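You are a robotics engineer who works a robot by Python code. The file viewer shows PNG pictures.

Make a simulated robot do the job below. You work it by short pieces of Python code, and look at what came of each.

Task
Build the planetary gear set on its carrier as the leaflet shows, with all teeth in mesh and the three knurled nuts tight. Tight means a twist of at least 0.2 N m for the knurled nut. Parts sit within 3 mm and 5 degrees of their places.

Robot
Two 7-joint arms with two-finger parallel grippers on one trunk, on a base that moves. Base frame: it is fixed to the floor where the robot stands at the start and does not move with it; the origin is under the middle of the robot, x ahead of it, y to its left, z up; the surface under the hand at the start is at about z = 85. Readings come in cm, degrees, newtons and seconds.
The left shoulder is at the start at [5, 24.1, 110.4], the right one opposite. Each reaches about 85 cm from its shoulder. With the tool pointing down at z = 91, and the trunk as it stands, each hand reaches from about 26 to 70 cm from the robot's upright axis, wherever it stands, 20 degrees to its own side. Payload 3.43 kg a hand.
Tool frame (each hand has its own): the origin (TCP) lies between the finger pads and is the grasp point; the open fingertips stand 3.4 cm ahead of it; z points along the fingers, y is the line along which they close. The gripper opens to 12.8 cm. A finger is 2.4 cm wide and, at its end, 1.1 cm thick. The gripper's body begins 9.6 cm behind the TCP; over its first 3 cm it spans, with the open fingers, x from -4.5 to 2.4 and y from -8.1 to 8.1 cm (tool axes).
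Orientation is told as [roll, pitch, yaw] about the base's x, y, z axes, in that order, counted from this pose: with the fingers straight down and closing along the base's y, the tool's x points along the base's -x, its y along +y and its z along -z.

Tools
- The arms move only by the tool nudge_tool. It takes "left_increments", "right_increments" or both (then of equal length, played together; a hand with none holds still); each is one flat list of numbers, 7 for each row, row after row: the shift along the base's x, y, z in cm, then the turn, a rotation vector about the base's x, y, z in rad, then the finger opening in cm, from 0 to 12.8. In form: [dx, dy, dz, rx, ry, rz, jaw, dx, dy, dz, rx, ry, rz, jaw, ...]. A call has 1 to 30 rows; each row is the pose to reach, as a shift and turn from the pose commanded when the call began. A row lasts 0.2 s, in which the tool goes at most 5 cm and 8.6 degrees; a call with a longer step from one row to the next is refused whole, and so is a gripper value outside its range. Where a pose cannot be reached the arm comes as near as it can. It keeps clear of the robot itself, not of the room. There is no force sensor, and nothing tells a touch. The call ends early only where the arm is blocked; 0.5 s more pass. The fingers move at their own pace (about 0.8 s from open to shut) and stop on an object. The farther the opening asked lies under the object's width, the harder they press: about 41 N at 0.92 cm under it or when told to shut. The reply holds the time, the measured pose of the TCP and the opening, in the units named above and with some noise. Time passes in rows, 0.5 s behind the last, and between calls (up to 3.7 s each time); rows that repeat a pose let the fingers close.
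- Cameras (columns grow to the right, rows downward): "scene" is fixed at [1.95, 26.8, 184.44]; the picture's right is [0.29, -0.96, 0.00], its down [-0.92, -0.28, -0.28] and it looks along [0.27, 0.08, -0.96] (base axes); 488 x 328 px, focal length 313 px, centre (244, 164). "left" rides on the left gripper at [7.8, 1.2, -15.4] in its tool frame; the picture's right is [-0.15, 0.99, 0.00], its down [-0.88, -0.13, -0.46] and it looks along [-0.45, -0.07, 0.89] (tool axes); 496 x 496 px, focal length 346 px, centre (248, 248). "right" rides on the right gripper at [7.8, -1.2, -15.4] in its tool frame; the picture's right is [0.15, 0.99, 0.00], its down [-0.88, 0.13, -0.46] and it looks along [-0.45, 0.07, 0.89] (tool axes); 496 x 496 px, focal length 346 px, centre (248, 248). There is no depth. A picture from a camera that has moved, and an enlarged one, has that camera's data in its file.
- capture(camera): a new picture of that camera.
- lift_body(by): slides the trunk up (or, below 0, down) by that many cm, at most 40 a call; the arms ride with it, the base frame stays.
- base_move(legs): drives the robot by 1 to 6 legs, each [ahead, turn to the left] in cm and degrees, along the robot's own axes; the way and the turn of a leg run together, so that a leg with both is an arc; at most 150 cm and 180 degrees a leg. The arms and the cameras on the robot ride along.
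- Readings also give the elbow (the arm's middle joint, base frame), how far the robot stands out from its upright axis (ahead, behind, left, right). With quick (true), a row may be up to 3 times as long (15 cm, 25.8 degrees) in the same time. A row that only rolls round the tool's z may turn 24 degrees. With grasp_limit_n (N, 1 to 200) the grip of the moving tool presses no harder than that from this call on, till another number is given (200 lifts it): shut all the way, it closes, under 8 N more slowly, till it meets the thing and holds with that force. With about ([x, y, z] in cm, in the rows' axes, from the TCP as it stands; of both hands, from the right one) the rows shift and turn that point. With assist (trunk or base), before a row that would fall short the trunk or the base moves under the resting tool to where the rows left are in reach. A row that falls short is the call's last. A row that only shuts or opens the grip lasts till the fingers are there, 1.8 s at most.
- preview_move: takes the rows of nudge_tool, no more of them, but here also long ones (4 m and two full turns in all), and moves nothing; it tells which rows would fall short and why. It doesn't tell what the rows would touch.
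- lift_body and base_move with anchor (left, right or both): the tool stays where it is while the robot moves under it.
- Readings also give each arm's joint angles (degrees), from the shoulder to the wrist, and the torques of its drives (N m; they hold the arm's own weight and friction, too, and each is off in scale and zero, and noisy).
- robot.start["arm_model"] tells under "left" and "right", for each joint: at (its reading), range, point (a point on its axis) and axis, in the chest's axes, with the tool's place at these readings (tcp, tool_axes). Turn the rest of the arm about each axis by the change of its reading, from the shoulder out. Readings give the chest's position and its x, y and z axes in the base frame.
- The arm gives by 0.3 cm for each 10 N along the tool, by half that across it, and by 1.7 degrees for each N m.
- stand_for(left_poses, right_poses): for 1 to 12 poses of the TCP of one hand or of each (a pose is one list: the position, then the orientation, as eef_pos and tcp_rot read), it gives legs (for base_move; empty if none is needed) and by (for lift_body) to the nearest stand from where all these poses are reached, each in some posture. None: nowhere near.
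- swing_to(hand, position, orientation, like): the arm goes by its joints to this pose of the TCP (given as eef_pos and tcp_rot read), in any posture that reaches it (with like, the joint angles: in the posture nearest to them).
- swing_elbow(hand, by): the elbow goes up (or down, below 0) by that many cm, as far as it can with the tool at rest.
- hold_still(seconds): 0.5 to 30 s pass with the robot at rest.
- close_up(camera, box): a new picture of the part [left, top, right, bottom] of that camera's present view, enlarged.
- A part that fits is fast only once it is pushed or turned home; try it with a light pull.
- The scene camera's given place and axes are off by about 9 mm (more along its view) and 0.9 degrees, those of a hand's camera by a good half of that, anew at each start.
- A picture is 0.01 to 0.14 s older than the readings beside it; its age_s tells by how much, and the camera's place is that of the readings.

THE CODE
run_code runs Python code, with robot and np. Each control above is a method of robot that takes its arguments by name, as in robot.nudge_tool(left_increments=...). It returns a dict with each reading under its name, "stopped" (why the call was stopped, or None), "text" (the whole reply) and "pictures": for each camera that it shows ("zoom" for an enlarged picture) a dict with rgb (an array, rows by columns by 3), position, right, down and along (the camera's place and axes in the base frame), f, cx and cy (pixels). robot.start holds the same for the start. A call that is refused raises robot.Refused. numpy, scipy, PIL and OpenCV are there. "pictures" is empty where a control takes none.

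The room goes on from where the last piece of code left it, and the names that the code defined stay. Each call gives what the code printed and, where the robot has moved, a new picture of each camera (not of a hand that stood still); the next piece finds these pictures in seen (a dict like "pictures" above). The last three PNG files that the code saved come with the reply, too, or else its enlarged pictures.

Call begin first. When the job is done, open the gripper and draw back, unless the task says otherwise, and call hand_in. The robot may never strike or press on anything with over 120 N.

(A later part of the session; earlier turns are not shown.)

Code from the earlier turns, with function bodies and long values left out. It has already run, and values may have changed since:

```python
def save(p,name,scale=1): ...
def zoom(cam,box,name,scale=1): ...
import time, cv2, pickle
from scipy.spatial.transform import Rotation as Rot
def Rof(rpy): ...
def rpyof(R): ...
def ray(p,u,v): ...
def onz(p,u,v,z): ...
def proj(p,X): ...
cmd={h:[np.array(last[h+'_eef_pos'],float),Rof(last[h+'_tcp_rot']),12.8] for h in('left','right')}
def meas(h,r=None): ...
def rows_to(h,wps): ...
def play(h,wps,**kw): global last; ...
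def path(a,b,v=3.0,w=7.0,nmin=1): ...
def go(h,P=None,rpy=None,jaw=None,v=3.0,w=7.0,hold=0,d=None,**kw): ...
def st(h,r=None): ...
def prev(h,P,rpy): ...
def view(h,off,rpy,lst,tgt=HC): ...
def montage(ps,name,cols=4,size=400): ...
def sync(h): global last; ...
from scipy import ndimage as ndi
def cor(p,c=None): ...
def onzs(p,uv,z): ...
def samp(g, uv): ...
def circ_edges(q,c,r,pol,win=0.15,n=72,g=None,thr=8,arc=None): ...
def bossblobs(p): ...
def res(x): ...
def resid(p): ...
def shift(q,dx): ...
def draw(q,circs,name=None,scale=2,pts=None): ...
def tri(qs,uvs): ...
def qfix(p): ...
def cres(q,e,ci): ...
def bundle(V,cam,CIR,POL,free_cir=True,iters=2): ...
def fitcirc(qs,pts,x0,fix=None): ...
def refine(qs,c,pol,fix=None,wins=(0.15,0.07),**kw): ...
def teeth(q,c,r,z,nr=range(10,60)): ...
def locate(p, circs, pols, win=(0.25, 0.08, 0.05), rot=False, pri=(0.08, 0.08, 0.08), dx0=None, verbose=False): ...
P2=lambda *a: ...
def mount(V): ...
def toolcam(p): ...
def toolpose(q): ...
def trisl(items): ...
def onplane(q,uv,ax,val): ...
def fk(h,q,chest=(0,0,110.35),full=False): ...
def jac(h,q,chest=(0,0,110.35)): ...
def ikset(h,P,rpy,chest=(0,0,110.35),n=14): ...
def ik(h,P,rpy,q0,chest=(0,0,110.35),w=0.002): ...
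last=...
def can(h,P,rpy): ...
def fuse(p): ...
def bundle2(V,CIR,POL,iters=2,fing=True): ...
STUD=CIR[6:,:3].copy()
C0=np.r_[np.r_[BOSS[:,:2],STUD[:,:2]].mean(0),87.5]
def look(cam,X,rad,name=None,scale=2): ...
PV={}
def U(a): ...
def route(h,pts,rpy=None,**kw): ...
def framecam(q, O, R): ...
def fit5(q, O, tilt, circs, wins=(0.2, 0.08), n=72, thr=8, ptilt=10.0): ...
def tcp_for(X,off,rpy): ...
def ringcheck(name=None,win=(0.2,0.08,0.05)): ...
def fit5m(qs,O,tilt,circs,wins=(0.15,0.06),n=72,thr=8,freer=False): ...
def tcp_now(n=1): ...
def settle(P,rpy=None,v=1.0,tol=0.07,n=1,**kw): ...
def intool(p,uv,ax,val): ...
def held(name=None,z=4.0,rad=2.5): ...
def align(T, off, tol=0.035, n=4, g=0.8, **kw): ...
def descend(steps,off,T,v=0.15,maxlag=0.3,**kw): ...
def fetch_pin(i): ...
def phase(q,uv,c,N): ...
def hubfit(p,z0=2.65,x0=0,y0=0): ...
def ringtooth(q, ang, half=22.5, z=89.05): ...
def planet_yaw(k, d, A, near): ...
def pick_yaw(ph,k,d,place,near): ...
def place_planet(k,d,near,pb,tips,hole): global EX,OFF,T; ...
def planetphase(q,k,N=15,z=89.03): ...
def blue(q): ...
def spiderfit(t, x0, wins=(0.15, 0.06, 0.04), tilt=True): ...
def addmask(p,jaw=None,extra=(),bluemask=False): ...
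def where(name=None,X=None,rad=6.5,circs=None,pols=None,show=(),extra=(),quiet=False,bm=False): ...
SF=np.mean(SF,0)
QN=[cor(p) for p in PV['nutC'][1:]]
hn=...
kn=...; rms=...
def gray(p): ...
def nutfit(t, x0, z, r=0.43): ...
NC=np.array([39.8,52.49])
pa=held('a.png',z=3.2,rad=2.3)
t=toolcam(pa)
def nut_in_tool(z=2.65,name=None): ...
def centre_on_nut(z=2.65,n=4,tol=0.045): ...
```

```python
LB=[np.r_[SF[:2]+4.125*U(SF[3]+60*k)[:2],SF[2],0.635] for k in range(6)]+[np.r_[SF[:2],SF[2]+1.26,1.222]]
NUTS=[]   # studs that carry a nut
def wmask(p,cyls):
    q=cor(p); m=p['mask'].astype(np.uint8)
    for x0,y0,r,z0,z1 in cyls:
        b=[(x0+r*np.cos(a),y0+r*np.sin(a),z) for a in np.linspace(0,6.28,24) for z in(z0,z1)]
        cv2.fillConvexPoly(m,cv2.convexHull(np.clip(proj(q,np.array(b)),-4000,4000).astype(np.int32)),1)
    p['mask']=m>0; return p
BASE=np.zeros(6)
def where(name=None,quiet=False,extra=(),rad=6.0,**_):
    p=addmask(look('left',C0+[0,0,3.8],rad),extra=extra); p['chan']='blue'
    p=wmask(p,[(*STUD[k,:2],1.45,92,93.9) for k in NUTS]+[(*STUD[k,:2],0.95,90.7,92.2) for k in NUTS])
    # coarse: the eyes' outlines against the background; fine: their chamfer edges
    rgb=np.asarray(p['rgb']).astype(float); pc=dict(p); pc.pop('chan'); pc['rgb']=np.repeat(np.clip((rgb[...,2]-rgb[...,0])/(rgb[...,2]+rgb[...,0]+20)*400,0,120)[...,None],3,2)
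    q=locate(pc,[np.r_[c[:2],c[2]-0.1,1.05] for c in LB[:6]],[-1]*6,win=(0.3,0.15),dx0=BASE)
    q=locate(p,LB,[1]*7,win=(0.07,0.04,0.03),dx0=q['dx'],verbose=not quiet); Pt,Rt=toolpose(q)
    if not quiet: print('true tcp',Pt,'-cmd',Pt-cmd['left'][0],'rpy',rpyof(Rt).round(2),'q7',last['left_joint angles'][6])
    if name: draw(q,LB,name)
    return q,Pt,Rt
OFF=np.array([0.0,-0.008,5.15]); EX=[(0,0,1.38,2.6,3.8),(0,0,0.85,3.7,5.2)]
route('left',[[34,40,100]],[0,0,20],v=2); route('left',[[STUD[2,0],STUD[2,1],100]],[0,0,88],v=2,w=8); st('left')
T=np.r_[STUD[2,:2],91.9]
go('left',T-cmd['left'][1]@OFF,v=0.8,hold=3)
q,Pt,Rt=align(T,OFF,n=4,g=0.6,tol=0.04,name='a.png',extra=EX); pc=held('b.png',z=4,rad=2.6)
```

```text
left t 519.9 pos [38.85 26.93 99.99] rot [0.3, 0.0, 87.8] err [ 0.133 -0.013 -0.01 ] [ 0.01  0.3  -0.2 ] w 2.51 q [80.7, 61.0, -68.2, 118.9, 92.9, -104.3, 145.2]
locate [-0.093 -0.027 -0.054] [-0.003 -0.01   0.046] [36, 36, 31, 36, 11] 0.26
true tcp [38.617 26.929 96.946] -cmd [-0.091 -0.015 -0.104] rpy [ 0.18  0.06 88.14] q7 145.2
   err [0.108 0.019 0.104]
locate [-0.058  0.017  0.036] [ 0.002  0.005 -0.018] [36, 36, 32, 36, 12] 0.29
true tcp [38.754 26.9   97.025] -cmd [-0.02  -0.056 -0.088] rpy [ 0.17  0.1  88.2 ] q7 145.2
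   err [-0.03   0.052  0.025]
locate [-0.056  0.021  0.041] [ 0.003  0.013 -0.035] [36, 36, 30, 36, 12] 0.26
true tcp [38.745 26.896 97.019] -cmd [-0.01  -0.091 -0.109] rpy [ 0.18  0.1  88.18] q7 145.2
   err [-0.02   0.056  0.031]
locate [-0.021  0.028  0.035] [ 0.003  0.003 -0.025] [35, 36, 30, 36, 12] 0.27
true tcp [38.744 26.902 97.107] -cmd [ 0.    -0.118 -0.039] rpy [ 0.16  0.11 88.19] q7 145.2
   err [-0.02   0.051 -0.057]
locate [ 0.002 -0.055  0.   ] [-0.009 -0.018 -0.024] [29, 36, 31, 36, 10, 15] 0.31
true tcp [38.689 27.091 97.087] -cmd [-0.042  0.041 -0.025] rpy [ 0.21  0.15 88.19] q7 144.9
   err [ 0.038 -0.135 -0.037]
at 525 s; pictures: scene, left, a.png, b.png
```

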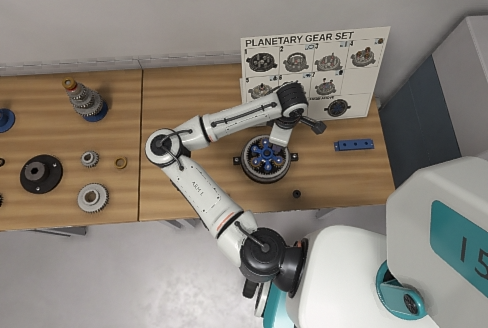

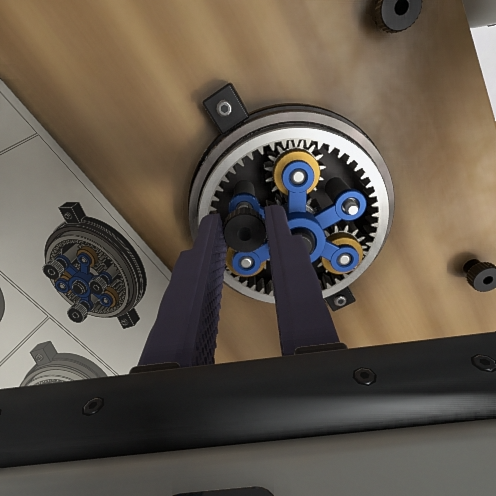

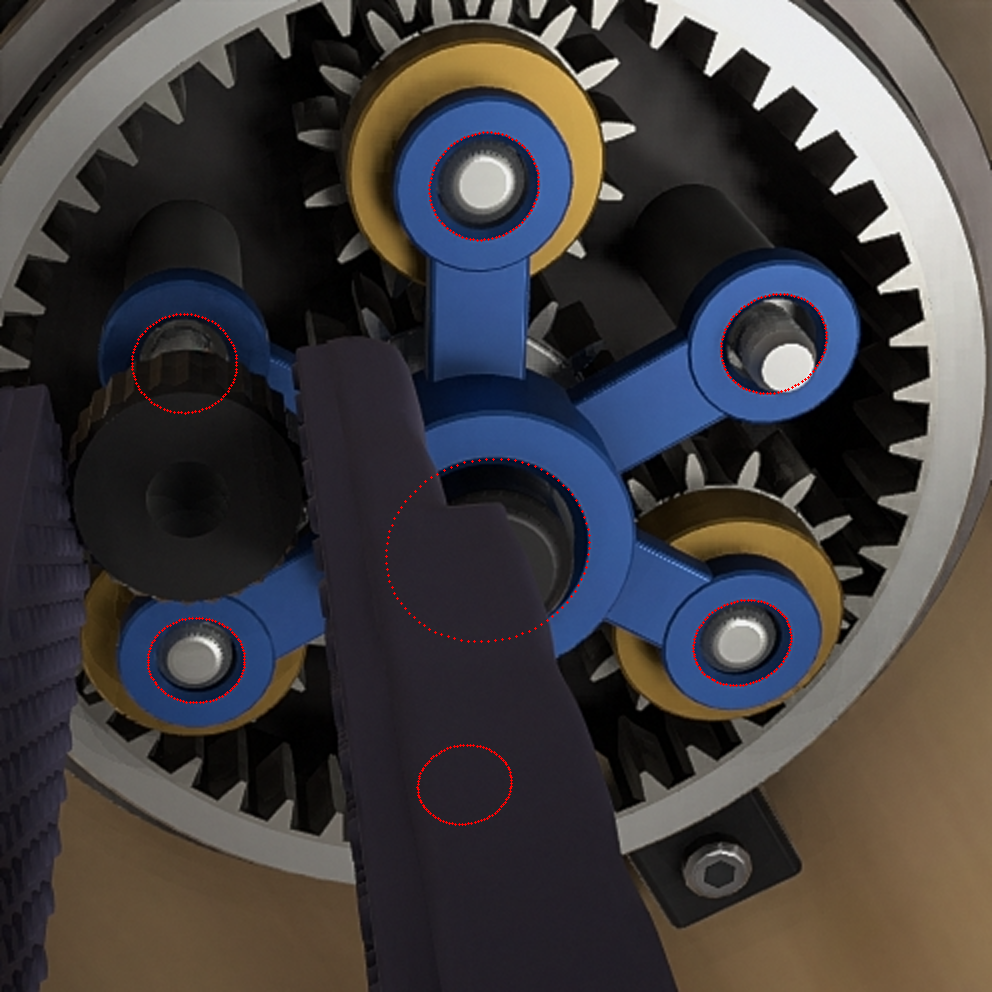

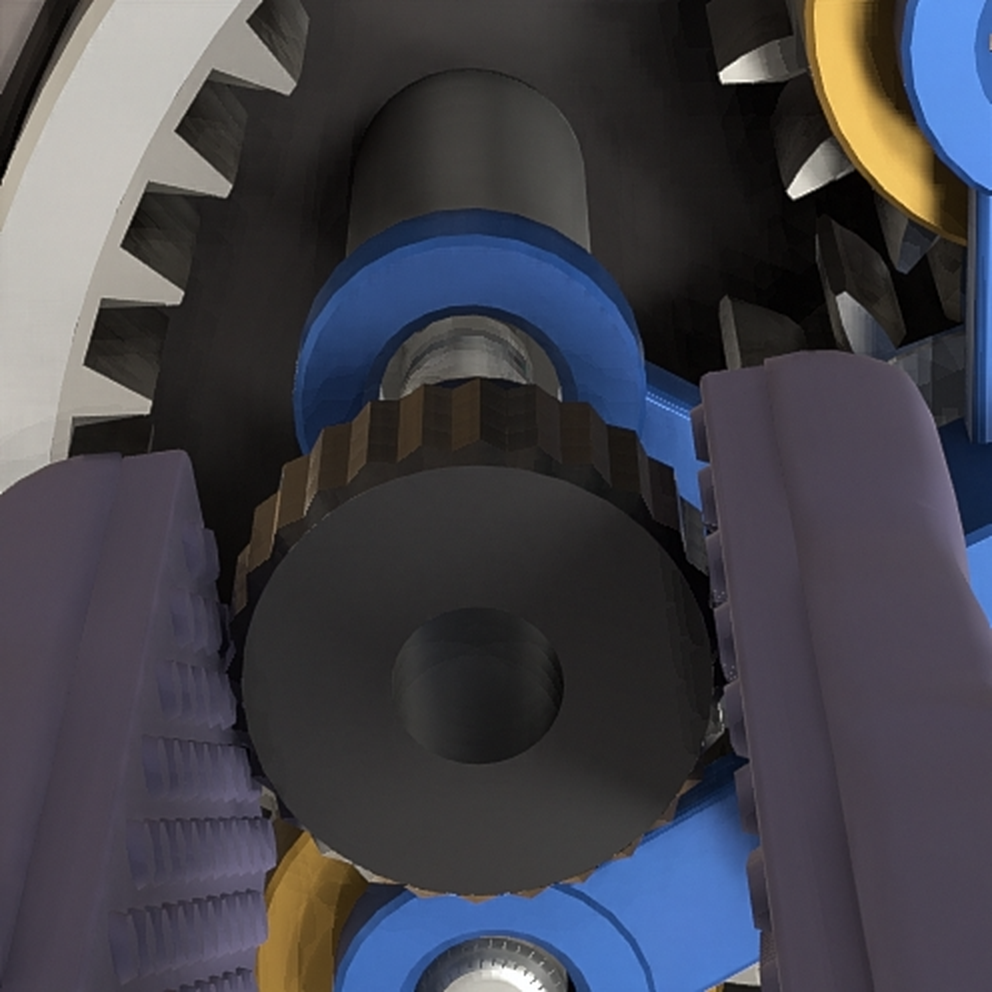

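```python
T[2]=91.62; go('left',d=[0.01,-0.08,-0.3],hold=3)
q,Pt,Rt=align(T,OFF,n=6,g=0.55,tol=0.05,extra=EX,quiet=True)
q,Pt,Rt=descend([0.15,0.15,0.12,0.12,0.12],OFF,T,maxlag=0.17,quiet=True,extra=EX); pc=held('b.png',z=4,rad=2.6); print(nut_in_tool()[0])
```

```text
err [-0.017  0.013 -0.028]
   point [-0.057 -0.051 91.54 ] lag 0.041 tq [8.77, 1.76, 5.32, -0.33, -0.06, 0.0, -0.03] w 2.51
   point [-0.051 -0.054 91.368] lag 0.020 tq [8.49, 1.53, 5.35, -0.17, -0.11, 0.04, -0.09] w 2.51
   point [-0.028 -0.05  91.279] lag 0.050 tq [8.85, 1.83, 5.32, 0.21, -0.06, -0.02, -0.06] w 2.51
   point [-0.029 -0.049 91.227] lag 0.119 tq [9.07, 2.23, 5.56, 0.25, 0.21, 0.0, 0.02] w 2.52
   point [ 0.006 -0.018 91.187] lag 0.198 tq [8.51, 1.49, 4.69, -0.21, 0.13, -0.05, 0.0] w 2.51
nut in tool [0.031 0.288 2.65  0.395] [18] top r 1.191 z by size 4.77
[0.031 0.288 2.65  0.395]
at 529 s; pictures: scene, left, b.png
```

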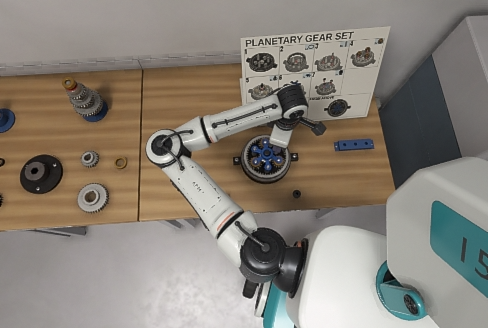

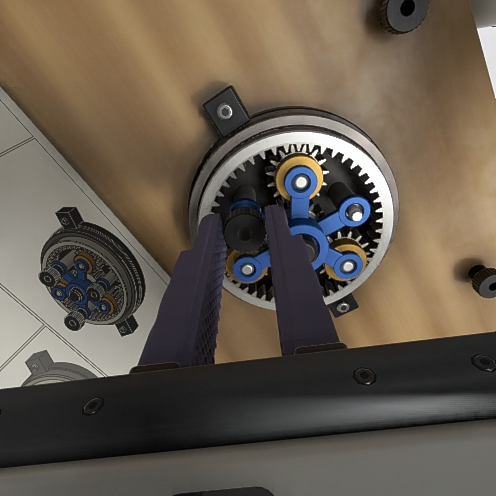

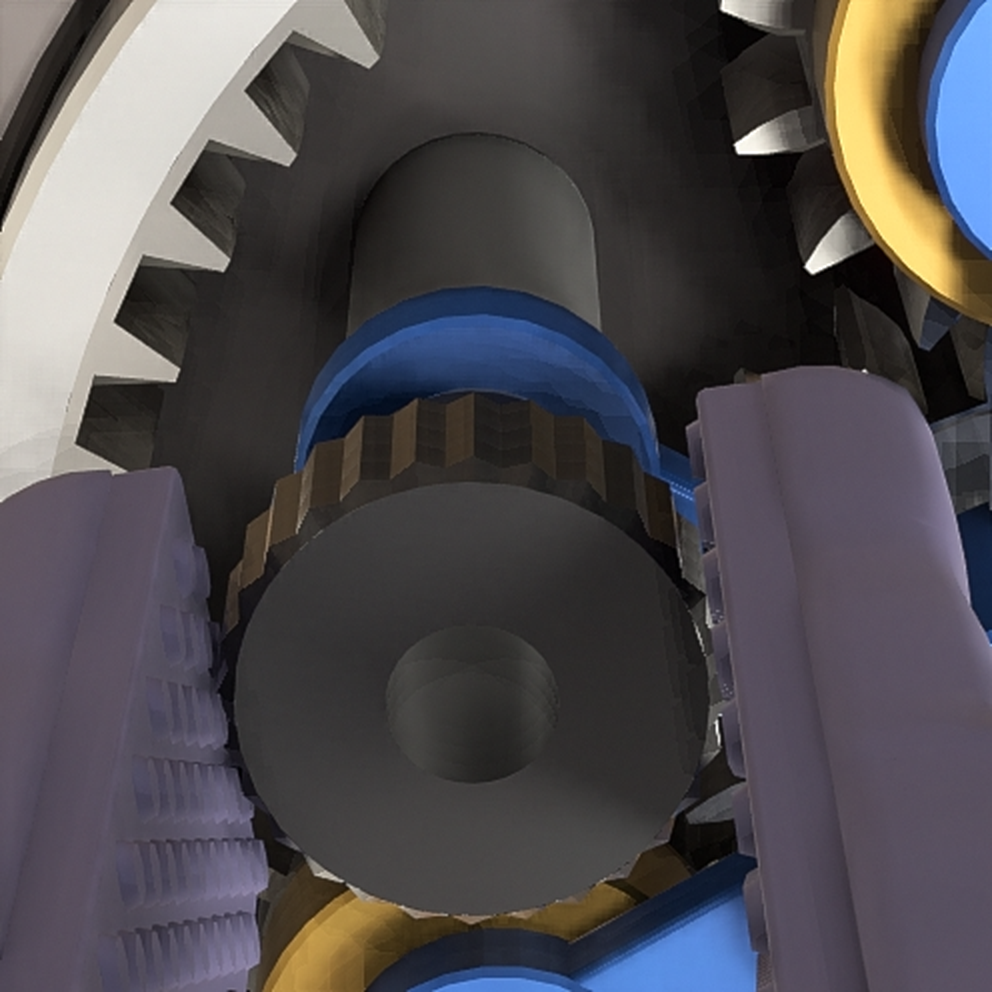

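```python
def yawnow(): return rpyof(cmd['left'][1])[2]
def turn(deg,dz=0,w=8.0,hold=1,**kw):
    P0,Ra,j=cmd['left']; n=max(1,int(np.ceil(abs(deg)/w)))
    wps=[(P0+np.array([0,0,dz*k/n]),Rot.from_rotvec([0,0,np.radians(deg*k/n)]).as_matrix()@Ra,j) for k in range(1,n+1)]
    return play('left',wps+[wps[-1]]*hold,**kw)
def report(tag=''):
    q,Pt,Rt=where(quiet=True,extra=EX); X=Pt+Rt@OFF
    tw=np.degrees(Rot.from_matrix(Rt@cmd['left'][1].T).as_rotvec())
    print(tag,'q7 %.1f'%last['left_joint angles'][6],'off',(X[:2]-T[:2]).round(3),'z %.3f'%X[2],'lag %.3f'%(Pt[2]-cmd['left'][0][2]),'twist',tw.round(2),'tq',last['left_joint torques'],'w',last['left_gripper_width'])
    return X,Pt[2]-cmd['left'][0][2],tw[2],q
report()
for i in range(6):
    turn(-48,dz=-0.017); X,lag,tw,q=report()
    if abs(last['left_joint torques'][6])>0.3: break
pc=held('b.png',z=4,rad=2.6)
```

```text
q7 145.0 off [ 0.006 -0.019] z 91.186 lag 0.184 twist [-0.07  0.1   0.19] tq [8.51, 1.49, 4.69, -0.21, 0.13, -0.05, 0.0] w 2.51
 q7 96.7 off [ 0.002 -0.025] z 91.163 lag 0.178 twist [-0.11 -0.25  0.28] tq [7.72, 2.26, 3.47, -0.16, 0.12, -0.39, -0.08] w 2.51
 q7 48.9 off [-0.006 -0.016] z 91.120 lag 0.152 twist [-0.04 -0.03  0.6 ] tq [7.31, 1.61, 4.44, 0.15, -0.03, 0.2, -0.06] w 2.51
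 q7 1.0 off [-0.013 -0.023] z 91.100 lag 0.150 twist [-0.06 -0.07  0.7 ] tq [7.21, 1.13, 4.33, 0.89, 0.65, -0.13, -0.08] w 2.51
 q7 -47.2 off [-0.008 -0.024] z 91.096 lag 0.162 twist [-0.08 -0.06  0.36] tq [7.02, 1.06, 4.02, 0.0, 0.04, 0.06, -0.04] w 2.46
 q7 -95.2 off [-0.063 -0.058] z 90.986 lag 0.069 twist [ 0.27 -0.19  0.22] tq [6.86, 1.35, 4.12, 0.41, -0.03, 0.19, -0.03] w 2.48
 q7 -143.2 off [-0.057 -0.024] z 91.042 lag 0.142 twist [ 0.03 -0.39 -0.06] tq [7.1, 1.49, 4.44, 0.68, 0.65, -0.01, -0.07] w 2.48
at 538 s; pictures: scene, left, b.png
```

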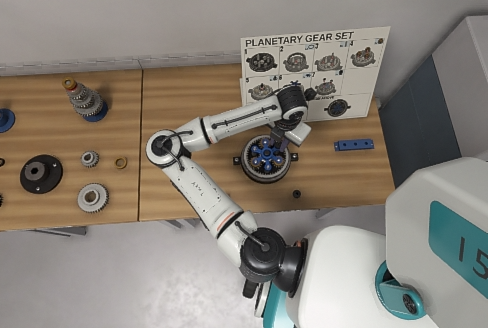

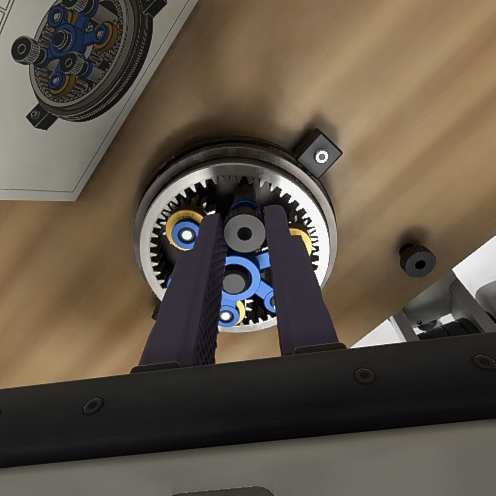

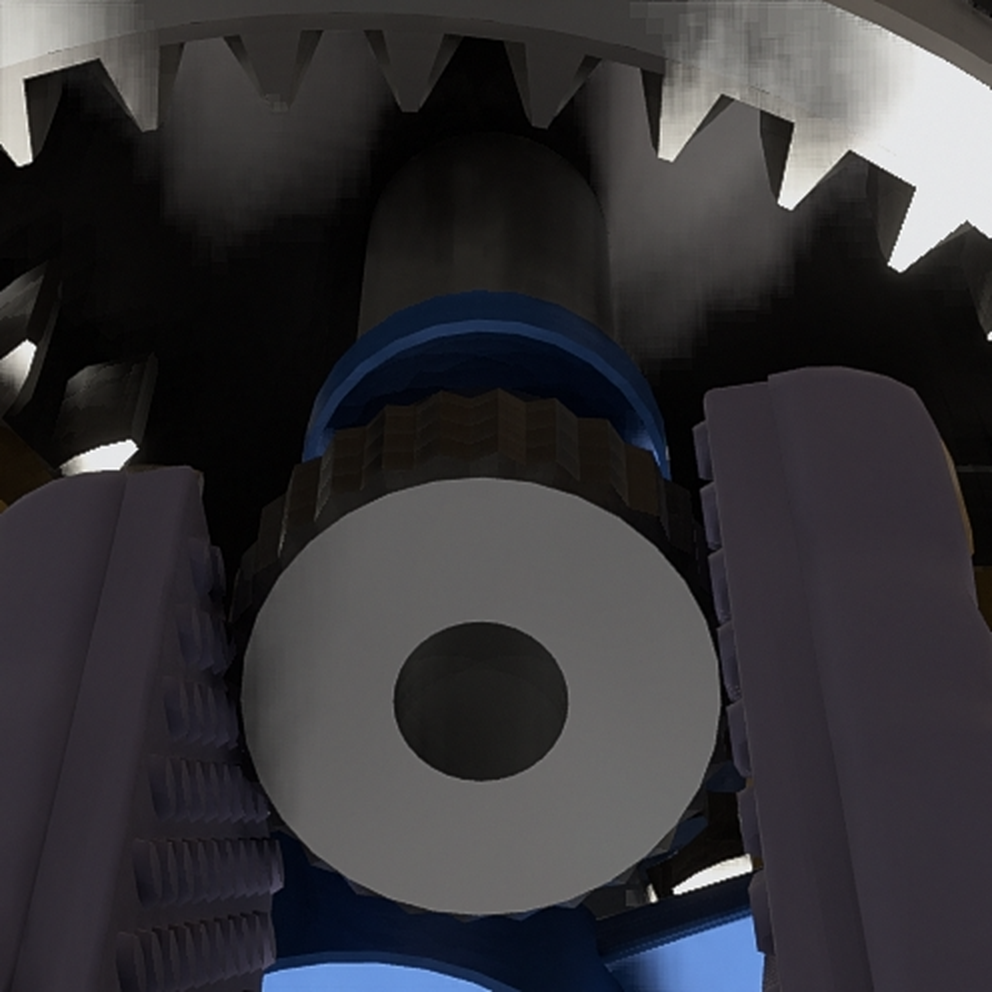

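```python
go('left',d=[0,0,0.2],v=0.1,hold=2); report('up .2')
go('left',d=[0,0,0.17],v=0.1,hold=2); report('up .37'); pc=held('b.png',z=4,rad=2.6)
go('left',d=[0,0,-0.25],v=0.1,hold=2); report('back')
```

```text
up .2 q7 -143.2 off [-0.036  0.001] z 91.008 lag -0.091 twist [-0.07 -0.27 -0.26] tq [10.39, 1.45, 6.3, -0.27, 0.18, -0.15, -0.04] w 2.47
up .37 q7 -143.2 off [-0.037  0.   ] z 91.008 lag -0.262 twist [-0.12 -0.18 -0.18] tq [11.63, 1.49, 7.84, -0.58, -0.25, -0.16, 0.01] w 2.47
back q7 -143.1 off [-0.041  0.003] z 90.999 lag -0.020 twist [-0.11 -0.18 -0.17] tq [9.95, 1.15, 6.29, -0.26, -0.27, -0.04, 0.01] w 2.47
at 541 s; pictures: scene, b.png
```

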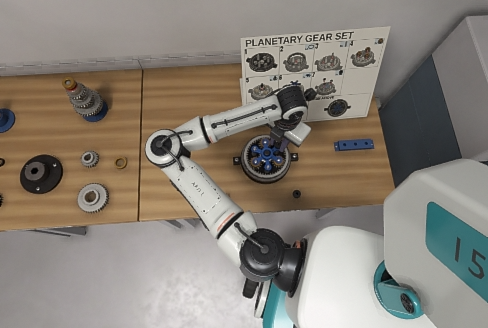

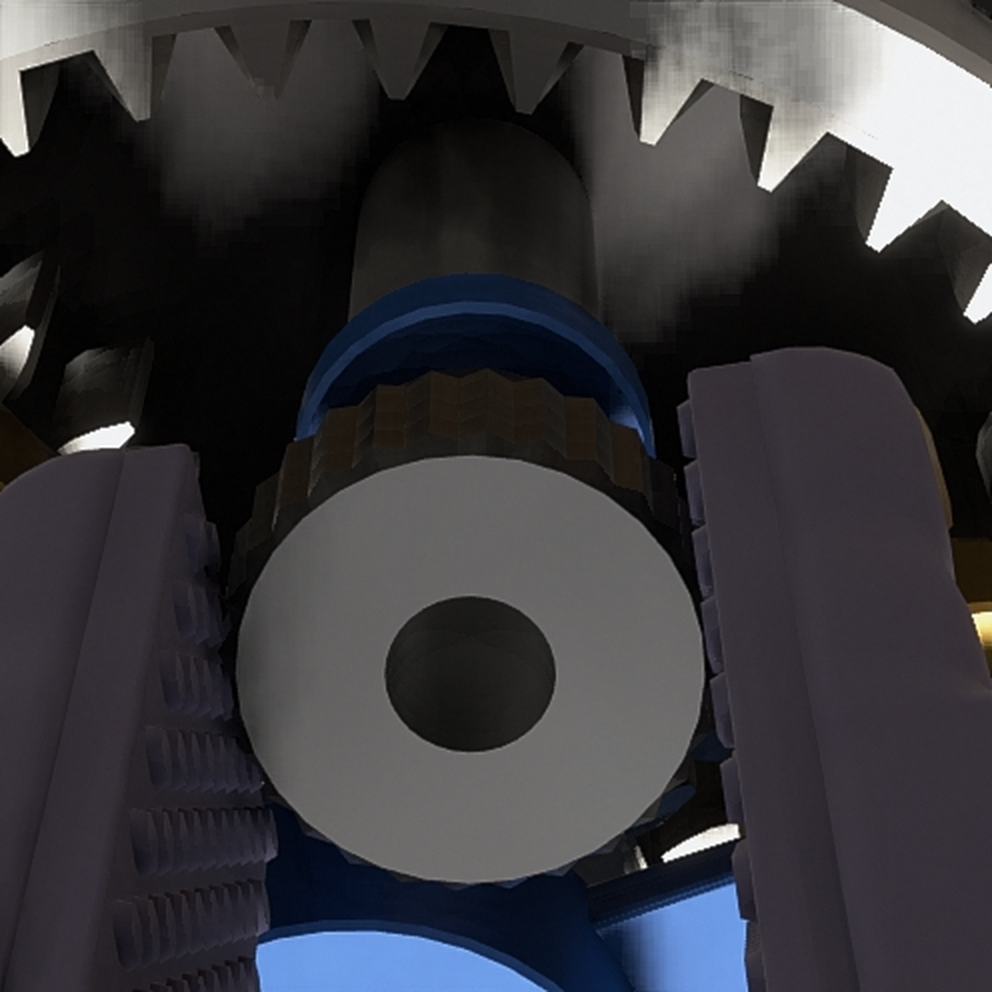

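```python
def rewind(q7=148,ztcp=None):
    go('left',jaw=3.25,hold=3)
    turn(q7-last['left_joint angles'][6],w=16,hold=2)
    Tt=np.r_[T[:2],(cmd['left'][0][2] if ztcp is None else ztcp)-OFF[2]]
    for i in range(4):
        q,Pt,Rt=where(quiet=True,extra=EX); e=Tt-(Pt+Rt@OFF)
        if np.linalg.norm(e[:2])<0.06 and abs(e[2])<0.08: break
        if i<3: go('left',d=e*0.6,hold=3)
    print('rewound, err',e)
    go('left',jaw=0,hold=6); return report('gripped')
def stroke(step=-32,lim=0.2,q7min=-146):
    while last['left_joint angles'][6]+step>q7min-5:
        turn(step,dz=step/360*0.125); X,lag,tw,q=report()
        if last['left_joint torques'][6]<-lim: return True
    return False
rewind(); done=stroke(); print(done); pc=held('b.png',z=4,rad=2.6)
```

```text
rewound, err [ 0.075 -0.009 -0.015]
gripped q7 148.1 off [0.009 0.015] z 91.031 lag -0.107 twist [ 0.05 -0.12 -0.03] tq [8.44, 1.01, 4.69, 0.48, 0.61, -0.3, -0.02] w 2.5
 q7 116.1 off [0.024 0.008] z 91.034 lag -0.093 twist [ 0.1  -0.25  0.05] tq [8.62, 0.35, 5.25, 0.5, 0.19, 0.48, -0.11] w 2.5
 q7 84.2 off [ 0.018 -0.013] z 91.028 lag -0.087 twist [ 0.16 -0.24  0.32] tq [8.94, 0.09, 5.87, 1.04, 0.78, 0.27, -0.07] w 2.5
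 q7 52.3 off [ 0.029 -0.007] z 90.995 lag -0.109 twist [ 0.07 -0.32  0.41] tq [8.19, 0.97, 5.07, 0.46, 0.53, -0.13, -0.08] w 2.5
 q7 20.4 off [ 0.02  -0.018] z 90.985 lag -0.108 twist [-0.03 -0.18  0.41] tq [8.83, 1.29, 5.33, 0.59, 0.61, -0.31, -0.09] w 2.5
 q7 -11.8 off [ 0.006 -0.029] z 90.976 lag -0.106 twist [ 0.33 -0.08  0.4 ] tq [8.24, -0.38, 4.85, 1.04, 0.84, 0.17, -0.04] w 2.5
 q7 -43.5 off [ 0.019 -0.013] z 90.983 lag -0.088 twist [ 0.35 -0.14  0.22] tq [9.29, 1.09, 5.37, 0.55, 0.24, 0.43, 0.03] w 2.49
 q7 -76.0 off [-0.024 -0.051] z 90.969 lag -0.091 twist [ 0.11 -0.03 -0.04] tq [8.59, 1.9, 5.06, -0.37, 0.15, 0.12, -0.08] w 2.46
 q7 -107.8 off [-0.048 -0.03 ] z 90.953 lag -0.095 twist [ 0.06 -0.05  0.41] tq [8.7, 1.35, 5.41, 0.0, -0.05, 0.06, -0.08] w 2.46
 q7 -139.8 off [-0.05  -0.024] z 91.016 lag -0.022 twist [ 0.06 -0.33  0.2 ] tq [8.9, 1.55, 6.0, 0.77, 0.55, -0.24, -0.08] w 2.46
False
at 562 s; pictures: scene, left, b.png
```

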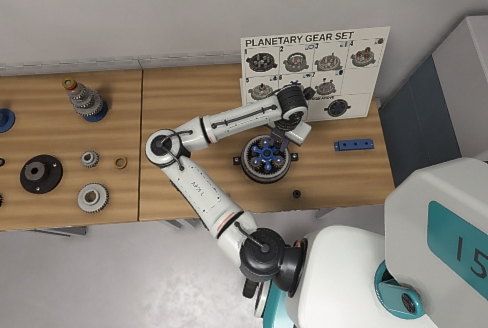

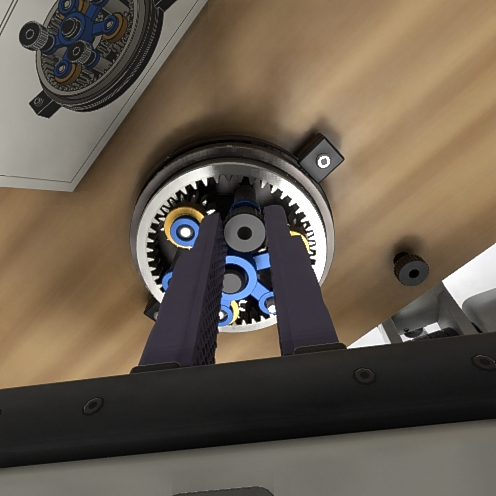

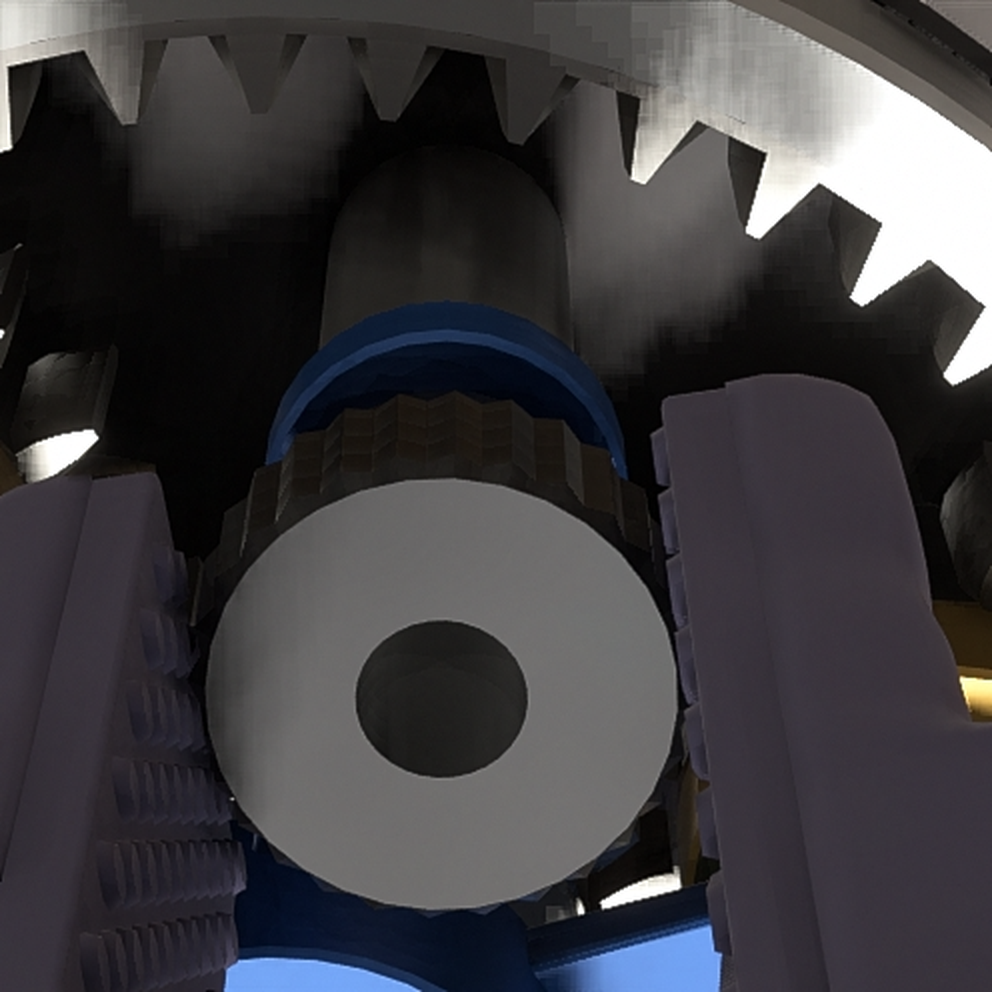

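```python
def nut_top(q,k,z0):
    # height of the nut's top face, its axis taken on the stud
    q=dict(q); q.pop('chan',None); q.pop('mask',None); best=None
    g=ndi.gaussian_filter(gray(q),0.8); a=np.linspace(0,2*np.pi,72,endpoint=False); out=[]
    zs=np.arange(z0-0.5,z0+0.5,0.01)
    for z in zs:
        s_=0
        for r in (0.437,1.2):
            f=lambda rr:samp(g,proj(q,np.stack([STUD[k,0]+rr*np.cos(a),STUD[k,1]+rr*np.sin(a),np.full_like(a,z)],-1)))
            s_+=np.nanmean(np.minimum(abs(f(r+0.025)-f(r-0.025)),15))
        out.append(s_)
    return zs[np.argmax(ndi.gaussian_filter1d(out,2))]
zt=96.02
for n in range(3):
    X,lag,tw,q=rewind(ztcp=zt); print('nut top',nut_top(q,2,93.3)); done=stroke(); zt-=0.1
    if done: break
print(done); pc=held('b.png',z=4,rad=2.6)
```

```text
rewound, err [-0.071  0.078 -0.035]
gripped q7 147.9 off [ 0.002 -0.082] z 90.900 lag -0.025 twist [ 0.07  0.27 -0.13] tq [9.6, 1.66, 5.33, -0.55, -0.62, 0.15, -0.03] w 2.51
nut top 93.4000000000003
 q7 116.2 off [-0.033 -0.061] z 90.905 lag -0.009 twist [ 0.19  0.02 -0.08] tq [9.11, 1.07, 5.74, -1.04, -0.72, 0.17, -0.05] w 2.51
 q7 83.7 off [-0.078 -0.089] z 90.902 lag -0.001 twist [-0.23  0.23  0.26] tq [9.1, 1.65, 5.85, -0.83, -0.77, 0.12, -0.04] w 2.51
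 q7 52.0 off [-0.082 -0.011] z 90.874 lag -0.018 twist [0.16 0.34 0.53] tq [9.68, 1.28, 6.4, -0.92, -1.1, 0.65, -0.08] w 2.51
 q7 19.6 off [-0.045 -0.009] z 90.850 lag -0.031 twist [0.11 0.38 0.34] tq [9.4, 1.05, 6.1, -0.89, -0.77, 0.59, -0.05] w 2.51
 q7 -12.0 off [0.008 0.005] z 90.836 lag -0.034 twist [0.22 0.16 0.14] tq [9.11, 1.44, 5.34, 0.02, -0.34, 0.52, 0.01] w 2.5
 q7 -44.2 off [-0.    -0.022] z 90.849 lag -0.010 twist [-0.06  0.17  0.51] tq [9.02, 0.46, 5.8, -0.74, -0.54, 0.44, -0.07] w 2.5
 q7 -76.2 off [-0.007 -0.021] z 90.818 lag -0.029 twist [0.18 0.14 0.27] tq [9.18, 1.35, 6.44, -0.44, -0.58, 0.74, -0.04] w 2.5
 q7 -108.5 off [-0.014 -0.015] z 90.799 lag -0.037 twist [0.1  0.13 0.09] tq [8.89, 1.41, 5.66, -0.1, 0.06, 0.2, -0.12] w 2.5
 q7 -140.1 off [-0.016 -0.042] z 90.860 lag 0.035 twist [0.12 0.22 0.13] tq [8.85, 0.13, 5.48, -0.29, 0.07, 0.49, -0.08] w 2.5
rewound, err [ 0.003 -0.034 -0.073]
gripped q7 147.8 off [-0.002  0.031] z 90.841 lag 0.020 twist [ 0.05  0.27 -0.04] tq [9.18, 1.44, 5.42, -0.01, 0.02, -0.11, -0.01] w 2.46
nut top 93.30000000000025
 q7 115.8 off [0.013 0.003] z 90.843 lag 0.032 twist [ 0.19 -0.13  0.26] tq [7.85, 1.54, 5.12, 0.82, 0.59, -0.28, -0.05] w 2.46
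 q7 83.9 off [ 0.041 -0.001] z 90.831 lag 0.032 twist [ 0.08 -0.29  0.31] tq [7.63, 1.66, 4.77, 1.69, 1.19, -0.3, -0.07] w 2.46
 q7 51.5 off [ 0.043 -0.022] z 90.804 lag 0.016 twist [-0.25 -0.34  0.36] tq [7.02, 2.67, 4.08, 0.66, 0.57, -0.68, -0.07] w 2.46
 q7 19.2 off [ 0.031 -0.029] z 90.782 lag 0.005 twist [-0.13 -0.   -0.13] tq [7.77, 1.67, 4.75, 0.08, 0.17, -0.11, -0.08] w 2.46
 q7 -12.3 off [ 0.019 -0.03 ] z 90.778 lag 0.012 twist [-0.05 -0.01  0.14] tq [7.3, 2.96, 4.36, -0.13, 0.02, -0.64, -0.08] w 2.46
 q7 -44.4 off [-0.024 -0.071] z 90.793 lag 0.038 twist [-0.11 -0.09  0.28] tq [7.94, 2.29, 4.76, -0.25, -0.1, -0.75, -0.09] w 2.46
 q7 -76.3 off [-0.024 -0.05 ] z 90.775 lag 0.032 twist [-0.16 -0.13  0.27] tq [7.25, 2.62, 4.64, 0.68, 0.32, -0.6, -0.11] w 2.46
 q7 -108.1 off [-0.019 -0.029] z 90.736 lag 0.004 twist [ 0.07 -0.42  0.23] tq [7.72, 2.44, 4.89, 0.21, 0.31, -0.91, -0.04] w 2.46
 q7 -140.5 off [-0.035 -0.039] z 90.803 lag 0.082 twist [-0.1  -0.13 -0.15] tq [8.02, 2.7, 4.88, 0.13, -0.12, -0.72, -0.05] w 2.46
rewound, err [-0.01   0.045 -0.027]
gripped q7 147.9 off [ 0.014 -0.048] z 90.700 lag -0.052 twist [ 0.05 -0.1  -0.16] tq [8.64, 1.75, 5.32, -0.26, -0.03, -0.02, -0.02] w 2.49
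nut top 93.2100000000002
 q7 115.9 off [-0.016 -0.058] z 90.696 lag -0.045 twist [-0.12  0.03  0.3 ] tq [9.45, 1.79, 5.95, -1.0, -0.61, 0.2, -0.07] w 2.49
 q7 83.5 off [-0.033 -0.039] z 90.680 lag -0.050 twist [-0.14  0.13  0.06] tq [8.8, 1.24, 5.65, -1.02, -0.77, 0.12, -0.07] w 2.5
 q7 51.5 off [-0.023  0.001] z 90.646 lag -0.073 twist [-0.02  0.43 -0.13] tq [9.63, 1.73, 5.52, -1.64, -1.22, 0.2, -0.05] w 2.5
 q7 19.4 off [-0.017  0.006] z 90.637 lag -0.070 twist [ 0.07  0.47 -0.34] tq [11.35, 1.08, 6.56, -0.84, -1.22, 0.46, 0.02] w 2.5
 q7 -11.7 off [-0.003  0.01 ] z 90.670 lag -0.027 twist [0.24 0.01 0.5 ] tq [9.73, 0.76, 6.68, 0.25, -0.04, 0.59, -0.03] w 2.5
 q7 -44.1 off [ 0.004 -0.016] z 90.661 lag -0.025 twist [ 0.13 -0.13  0.35] tq [9.03, 0.1, 5.93, 0.52, -0.04, 0.55, -0.08] w 2.5
 q7 -76.0 off [ 0.002 -0.021] z 90.651 lag -0.023 twist [ 0.15 -0.16  0.2 ] tq [8.81, 0.41, 5.97, -0.04, 0.04, 0.48, -0.08] w 2.5
 q7 -108.2 off [ 0.01  -0.025] z 90.623 lag -0.040 twist [ 0.11 -0.3   0.18] tq [8.77, 1.13, 5.35, -0.17, -0.14, -0.11, -0.07] w 2.5
 q7 -140.5 off [ 0.016 -0.032] z 90.651 lag -0.001 twist [-0.11 -0.05 -0.21] tq [9.62, 1.21, 5.72, -0.99, -0.57, 0.05, -0.12] w 2.5
False
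at 624 s; pictures: scene, left, b.png
```

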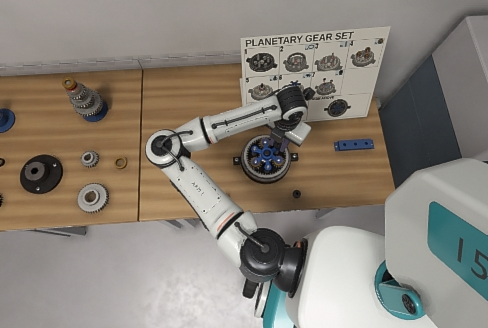

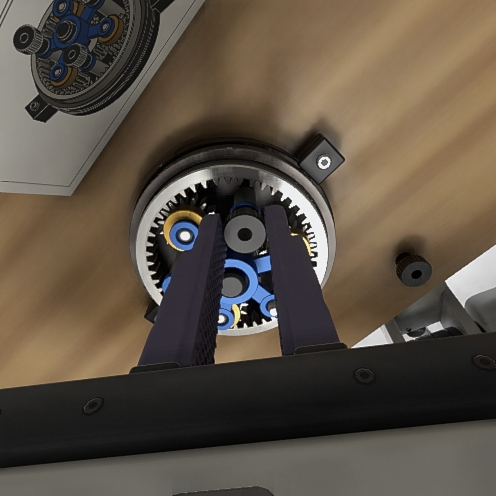

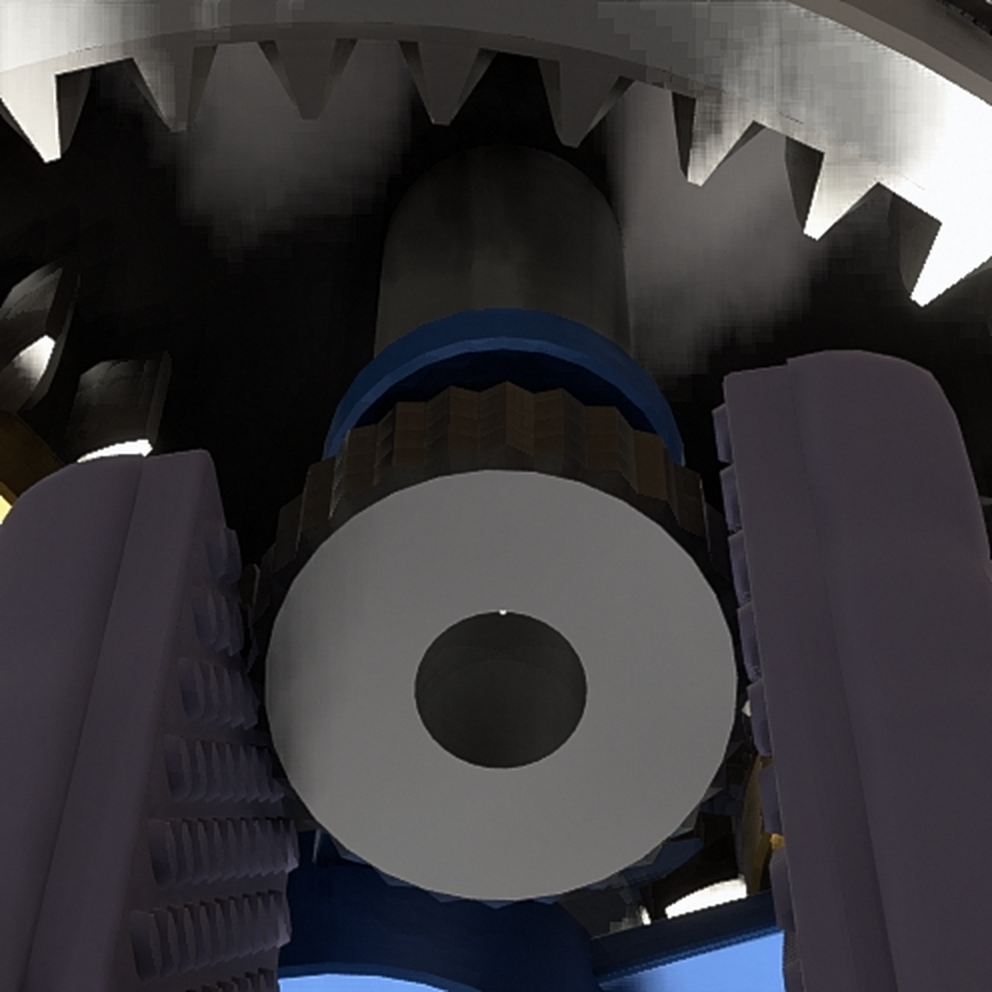

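```python
zt=95.75
for n in range(2):
    X,lag,tw,q=rewind(ztcp=zt); print('nut top',nut_top(q,2,93.1)); done=stroke(step=-16); zt-=0.08
    if done: break
print(done); pc=held('b.png',z=4,rad=2.6)
```

```text
rewound, err [-0.021 -0.047  0.045]
gripped q7 148.0 off [0.006 0.02 ] z 90.605 lag -0.047 twist [0.15 0.02 0.03] tq [9.06, 1.6, 5.39, -0.09, 0.09, -0.04, -0.04] w 2.45
nut top 93.12000000000026
 q7 132.0 off [ 0.002 -0.02 ] z 90.635 lag -0.012 twist [ 0.03 -0.01  0.59] tq [9.13, 1.65, 5.77, -0.85, -0.53, 0.02, -0.19] w 2.45
 q7 116.0 off [ 0.039 -0.059] z 90.705 lag 0.064 twist [0.05 0.06 0.1 ] tq [8.66, 1.99, 5.28, 0.3, -0.07, -0.05, -0.22] w 2.44
True
at 633 s; pictures: scene, left, b.png
```

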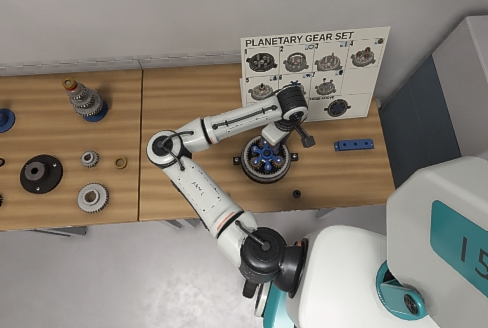

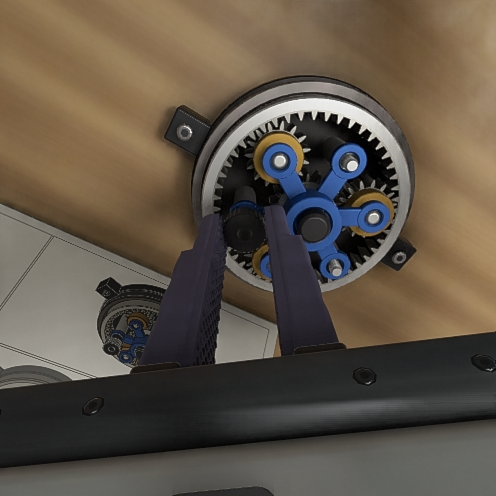

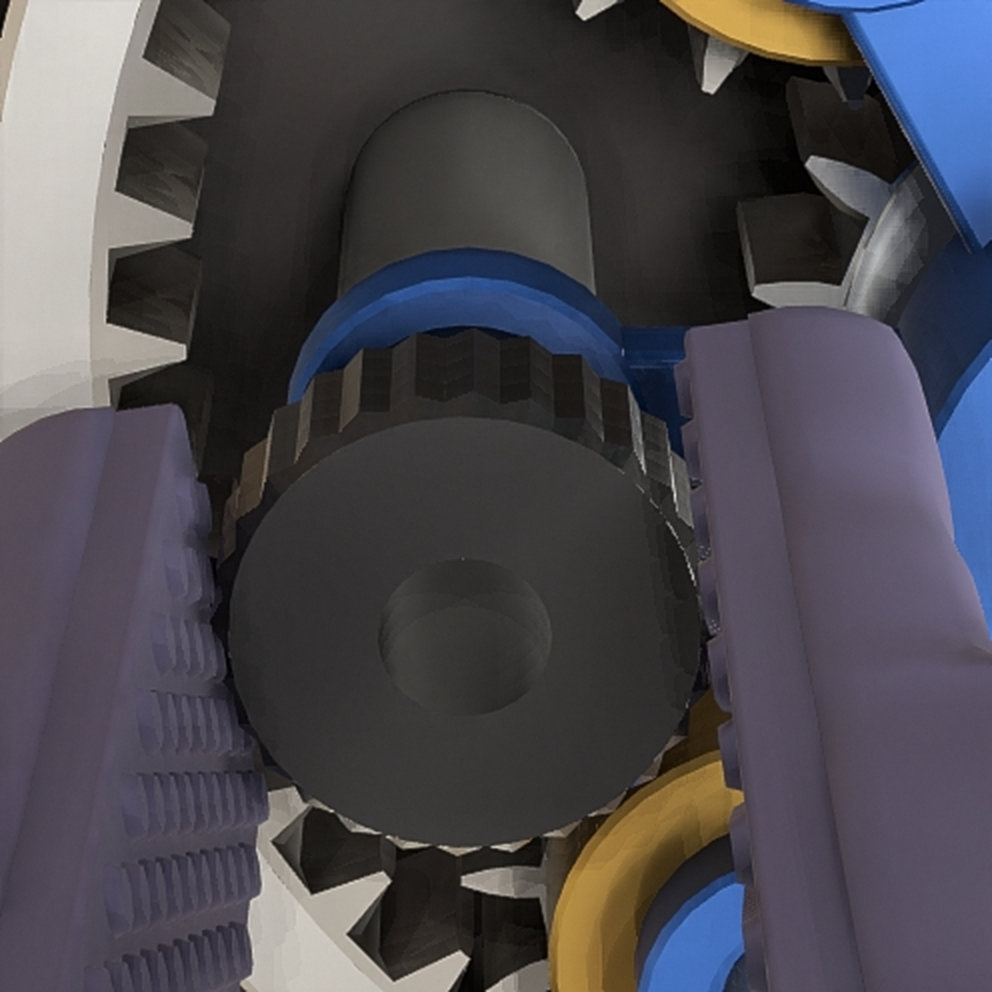

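```python
def tq7(n=6):
    global last
    v=[]
    for i in range(n):
        last=robot.hold_still(seconds=0.5); v.append(last['left_joint torques'][6])
    return np.mean(v),v
def knurl(N=None,z=None):
    p=held(z=3.2,rad=2.3); t=toolcam(addmask(p)); g=ndi.gaussian_filter(np.asarray(p['rgb']).astype(float).mean(2),0.6)
    z=z or 2.65
    c,rms,n=refine([t],np.array([0,0,z,1.2]),0,fix={2:z,3:1.2},wins=(0.15,0.06,0.03),thr=2)
    a=np.radians(np.linspace(-45,55,400)); res={}
    I=np.mean([samp(g,proj(t,np.stack([c[0]+1.26*np.cos(a),c[1]+1.26*np.sin(a),np.full_like(a,z+dz)],-1))) for dz in np.arange(0.3,0.8,0.05)],0)
    I=I-ndi.uniform_filter1d(I,52); I*=np.hanning(len(I))
    Ns=[N] if N else range(22,36); F={n_:(I*np.exp(-1j*n_*a)).mean() for n_ in Ns}; n_=max(F,key=lambda k:abs(F[k]))
    return n_,(-np.degrees(np.angle(F[n_]))/n_)%(360/n_),abs(F[n_]),c[:2].round(3),p
print(tq7()); k_=knurl(); print(k_[:4]); ims=[k_[4]]
for i in range(4):
    turn(-3); a=last['left_joint torques'][6]; k_=knurl(28); ims.append(k_[4]); print(a,tq7(3),last['left_joint angles'][6],last['left_gripper_width'],k_[:4])
montage(ims,'a.png',cols=3,size=496)
```

```text
(np.float64(-0.075), [-0.1, -0.07, -0.11, -0.05, -0.05, -0.07])
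(24, np.float64(10.795979118357007), np.float64(1.6842127622473053), array([ 0.032, -0.015]))
-0.25 (np.float64(-0.10666666666666665), [-0.15, -0.08, -0.09]) 113.0 2.44 (28, np.float64(6.174707608456808), np.float64(0.760546379846679), array([ 0.037, -0.016]))
-0.24 (np.float64(-0.11), [-0.14, -0.1, -0.09]) 110.1 2.44 (28, np.float64(5.045896822960218), np.float64(0.4267331004307502), array([ 0.045, -0.012]))
-0.26 (np.float64(-0.10666666666666665), [-0.18, -0.11, -0.03]) 107.0 2.44 (28, np.float64(3.643301422538848), np.float64(0.1821193297778787), array([ 0.047, -0.014]))
-0.27 (np.float64(-0.11333333333333334), [-0.17, -0.11, -0.06]) 103.9 2.44 (28, np.float64(1.3973131537356784), np.float64(0.22984111745624852), array([ 0.057, -0.014]))
at 644 s; pictures: scene, left, a.png
```

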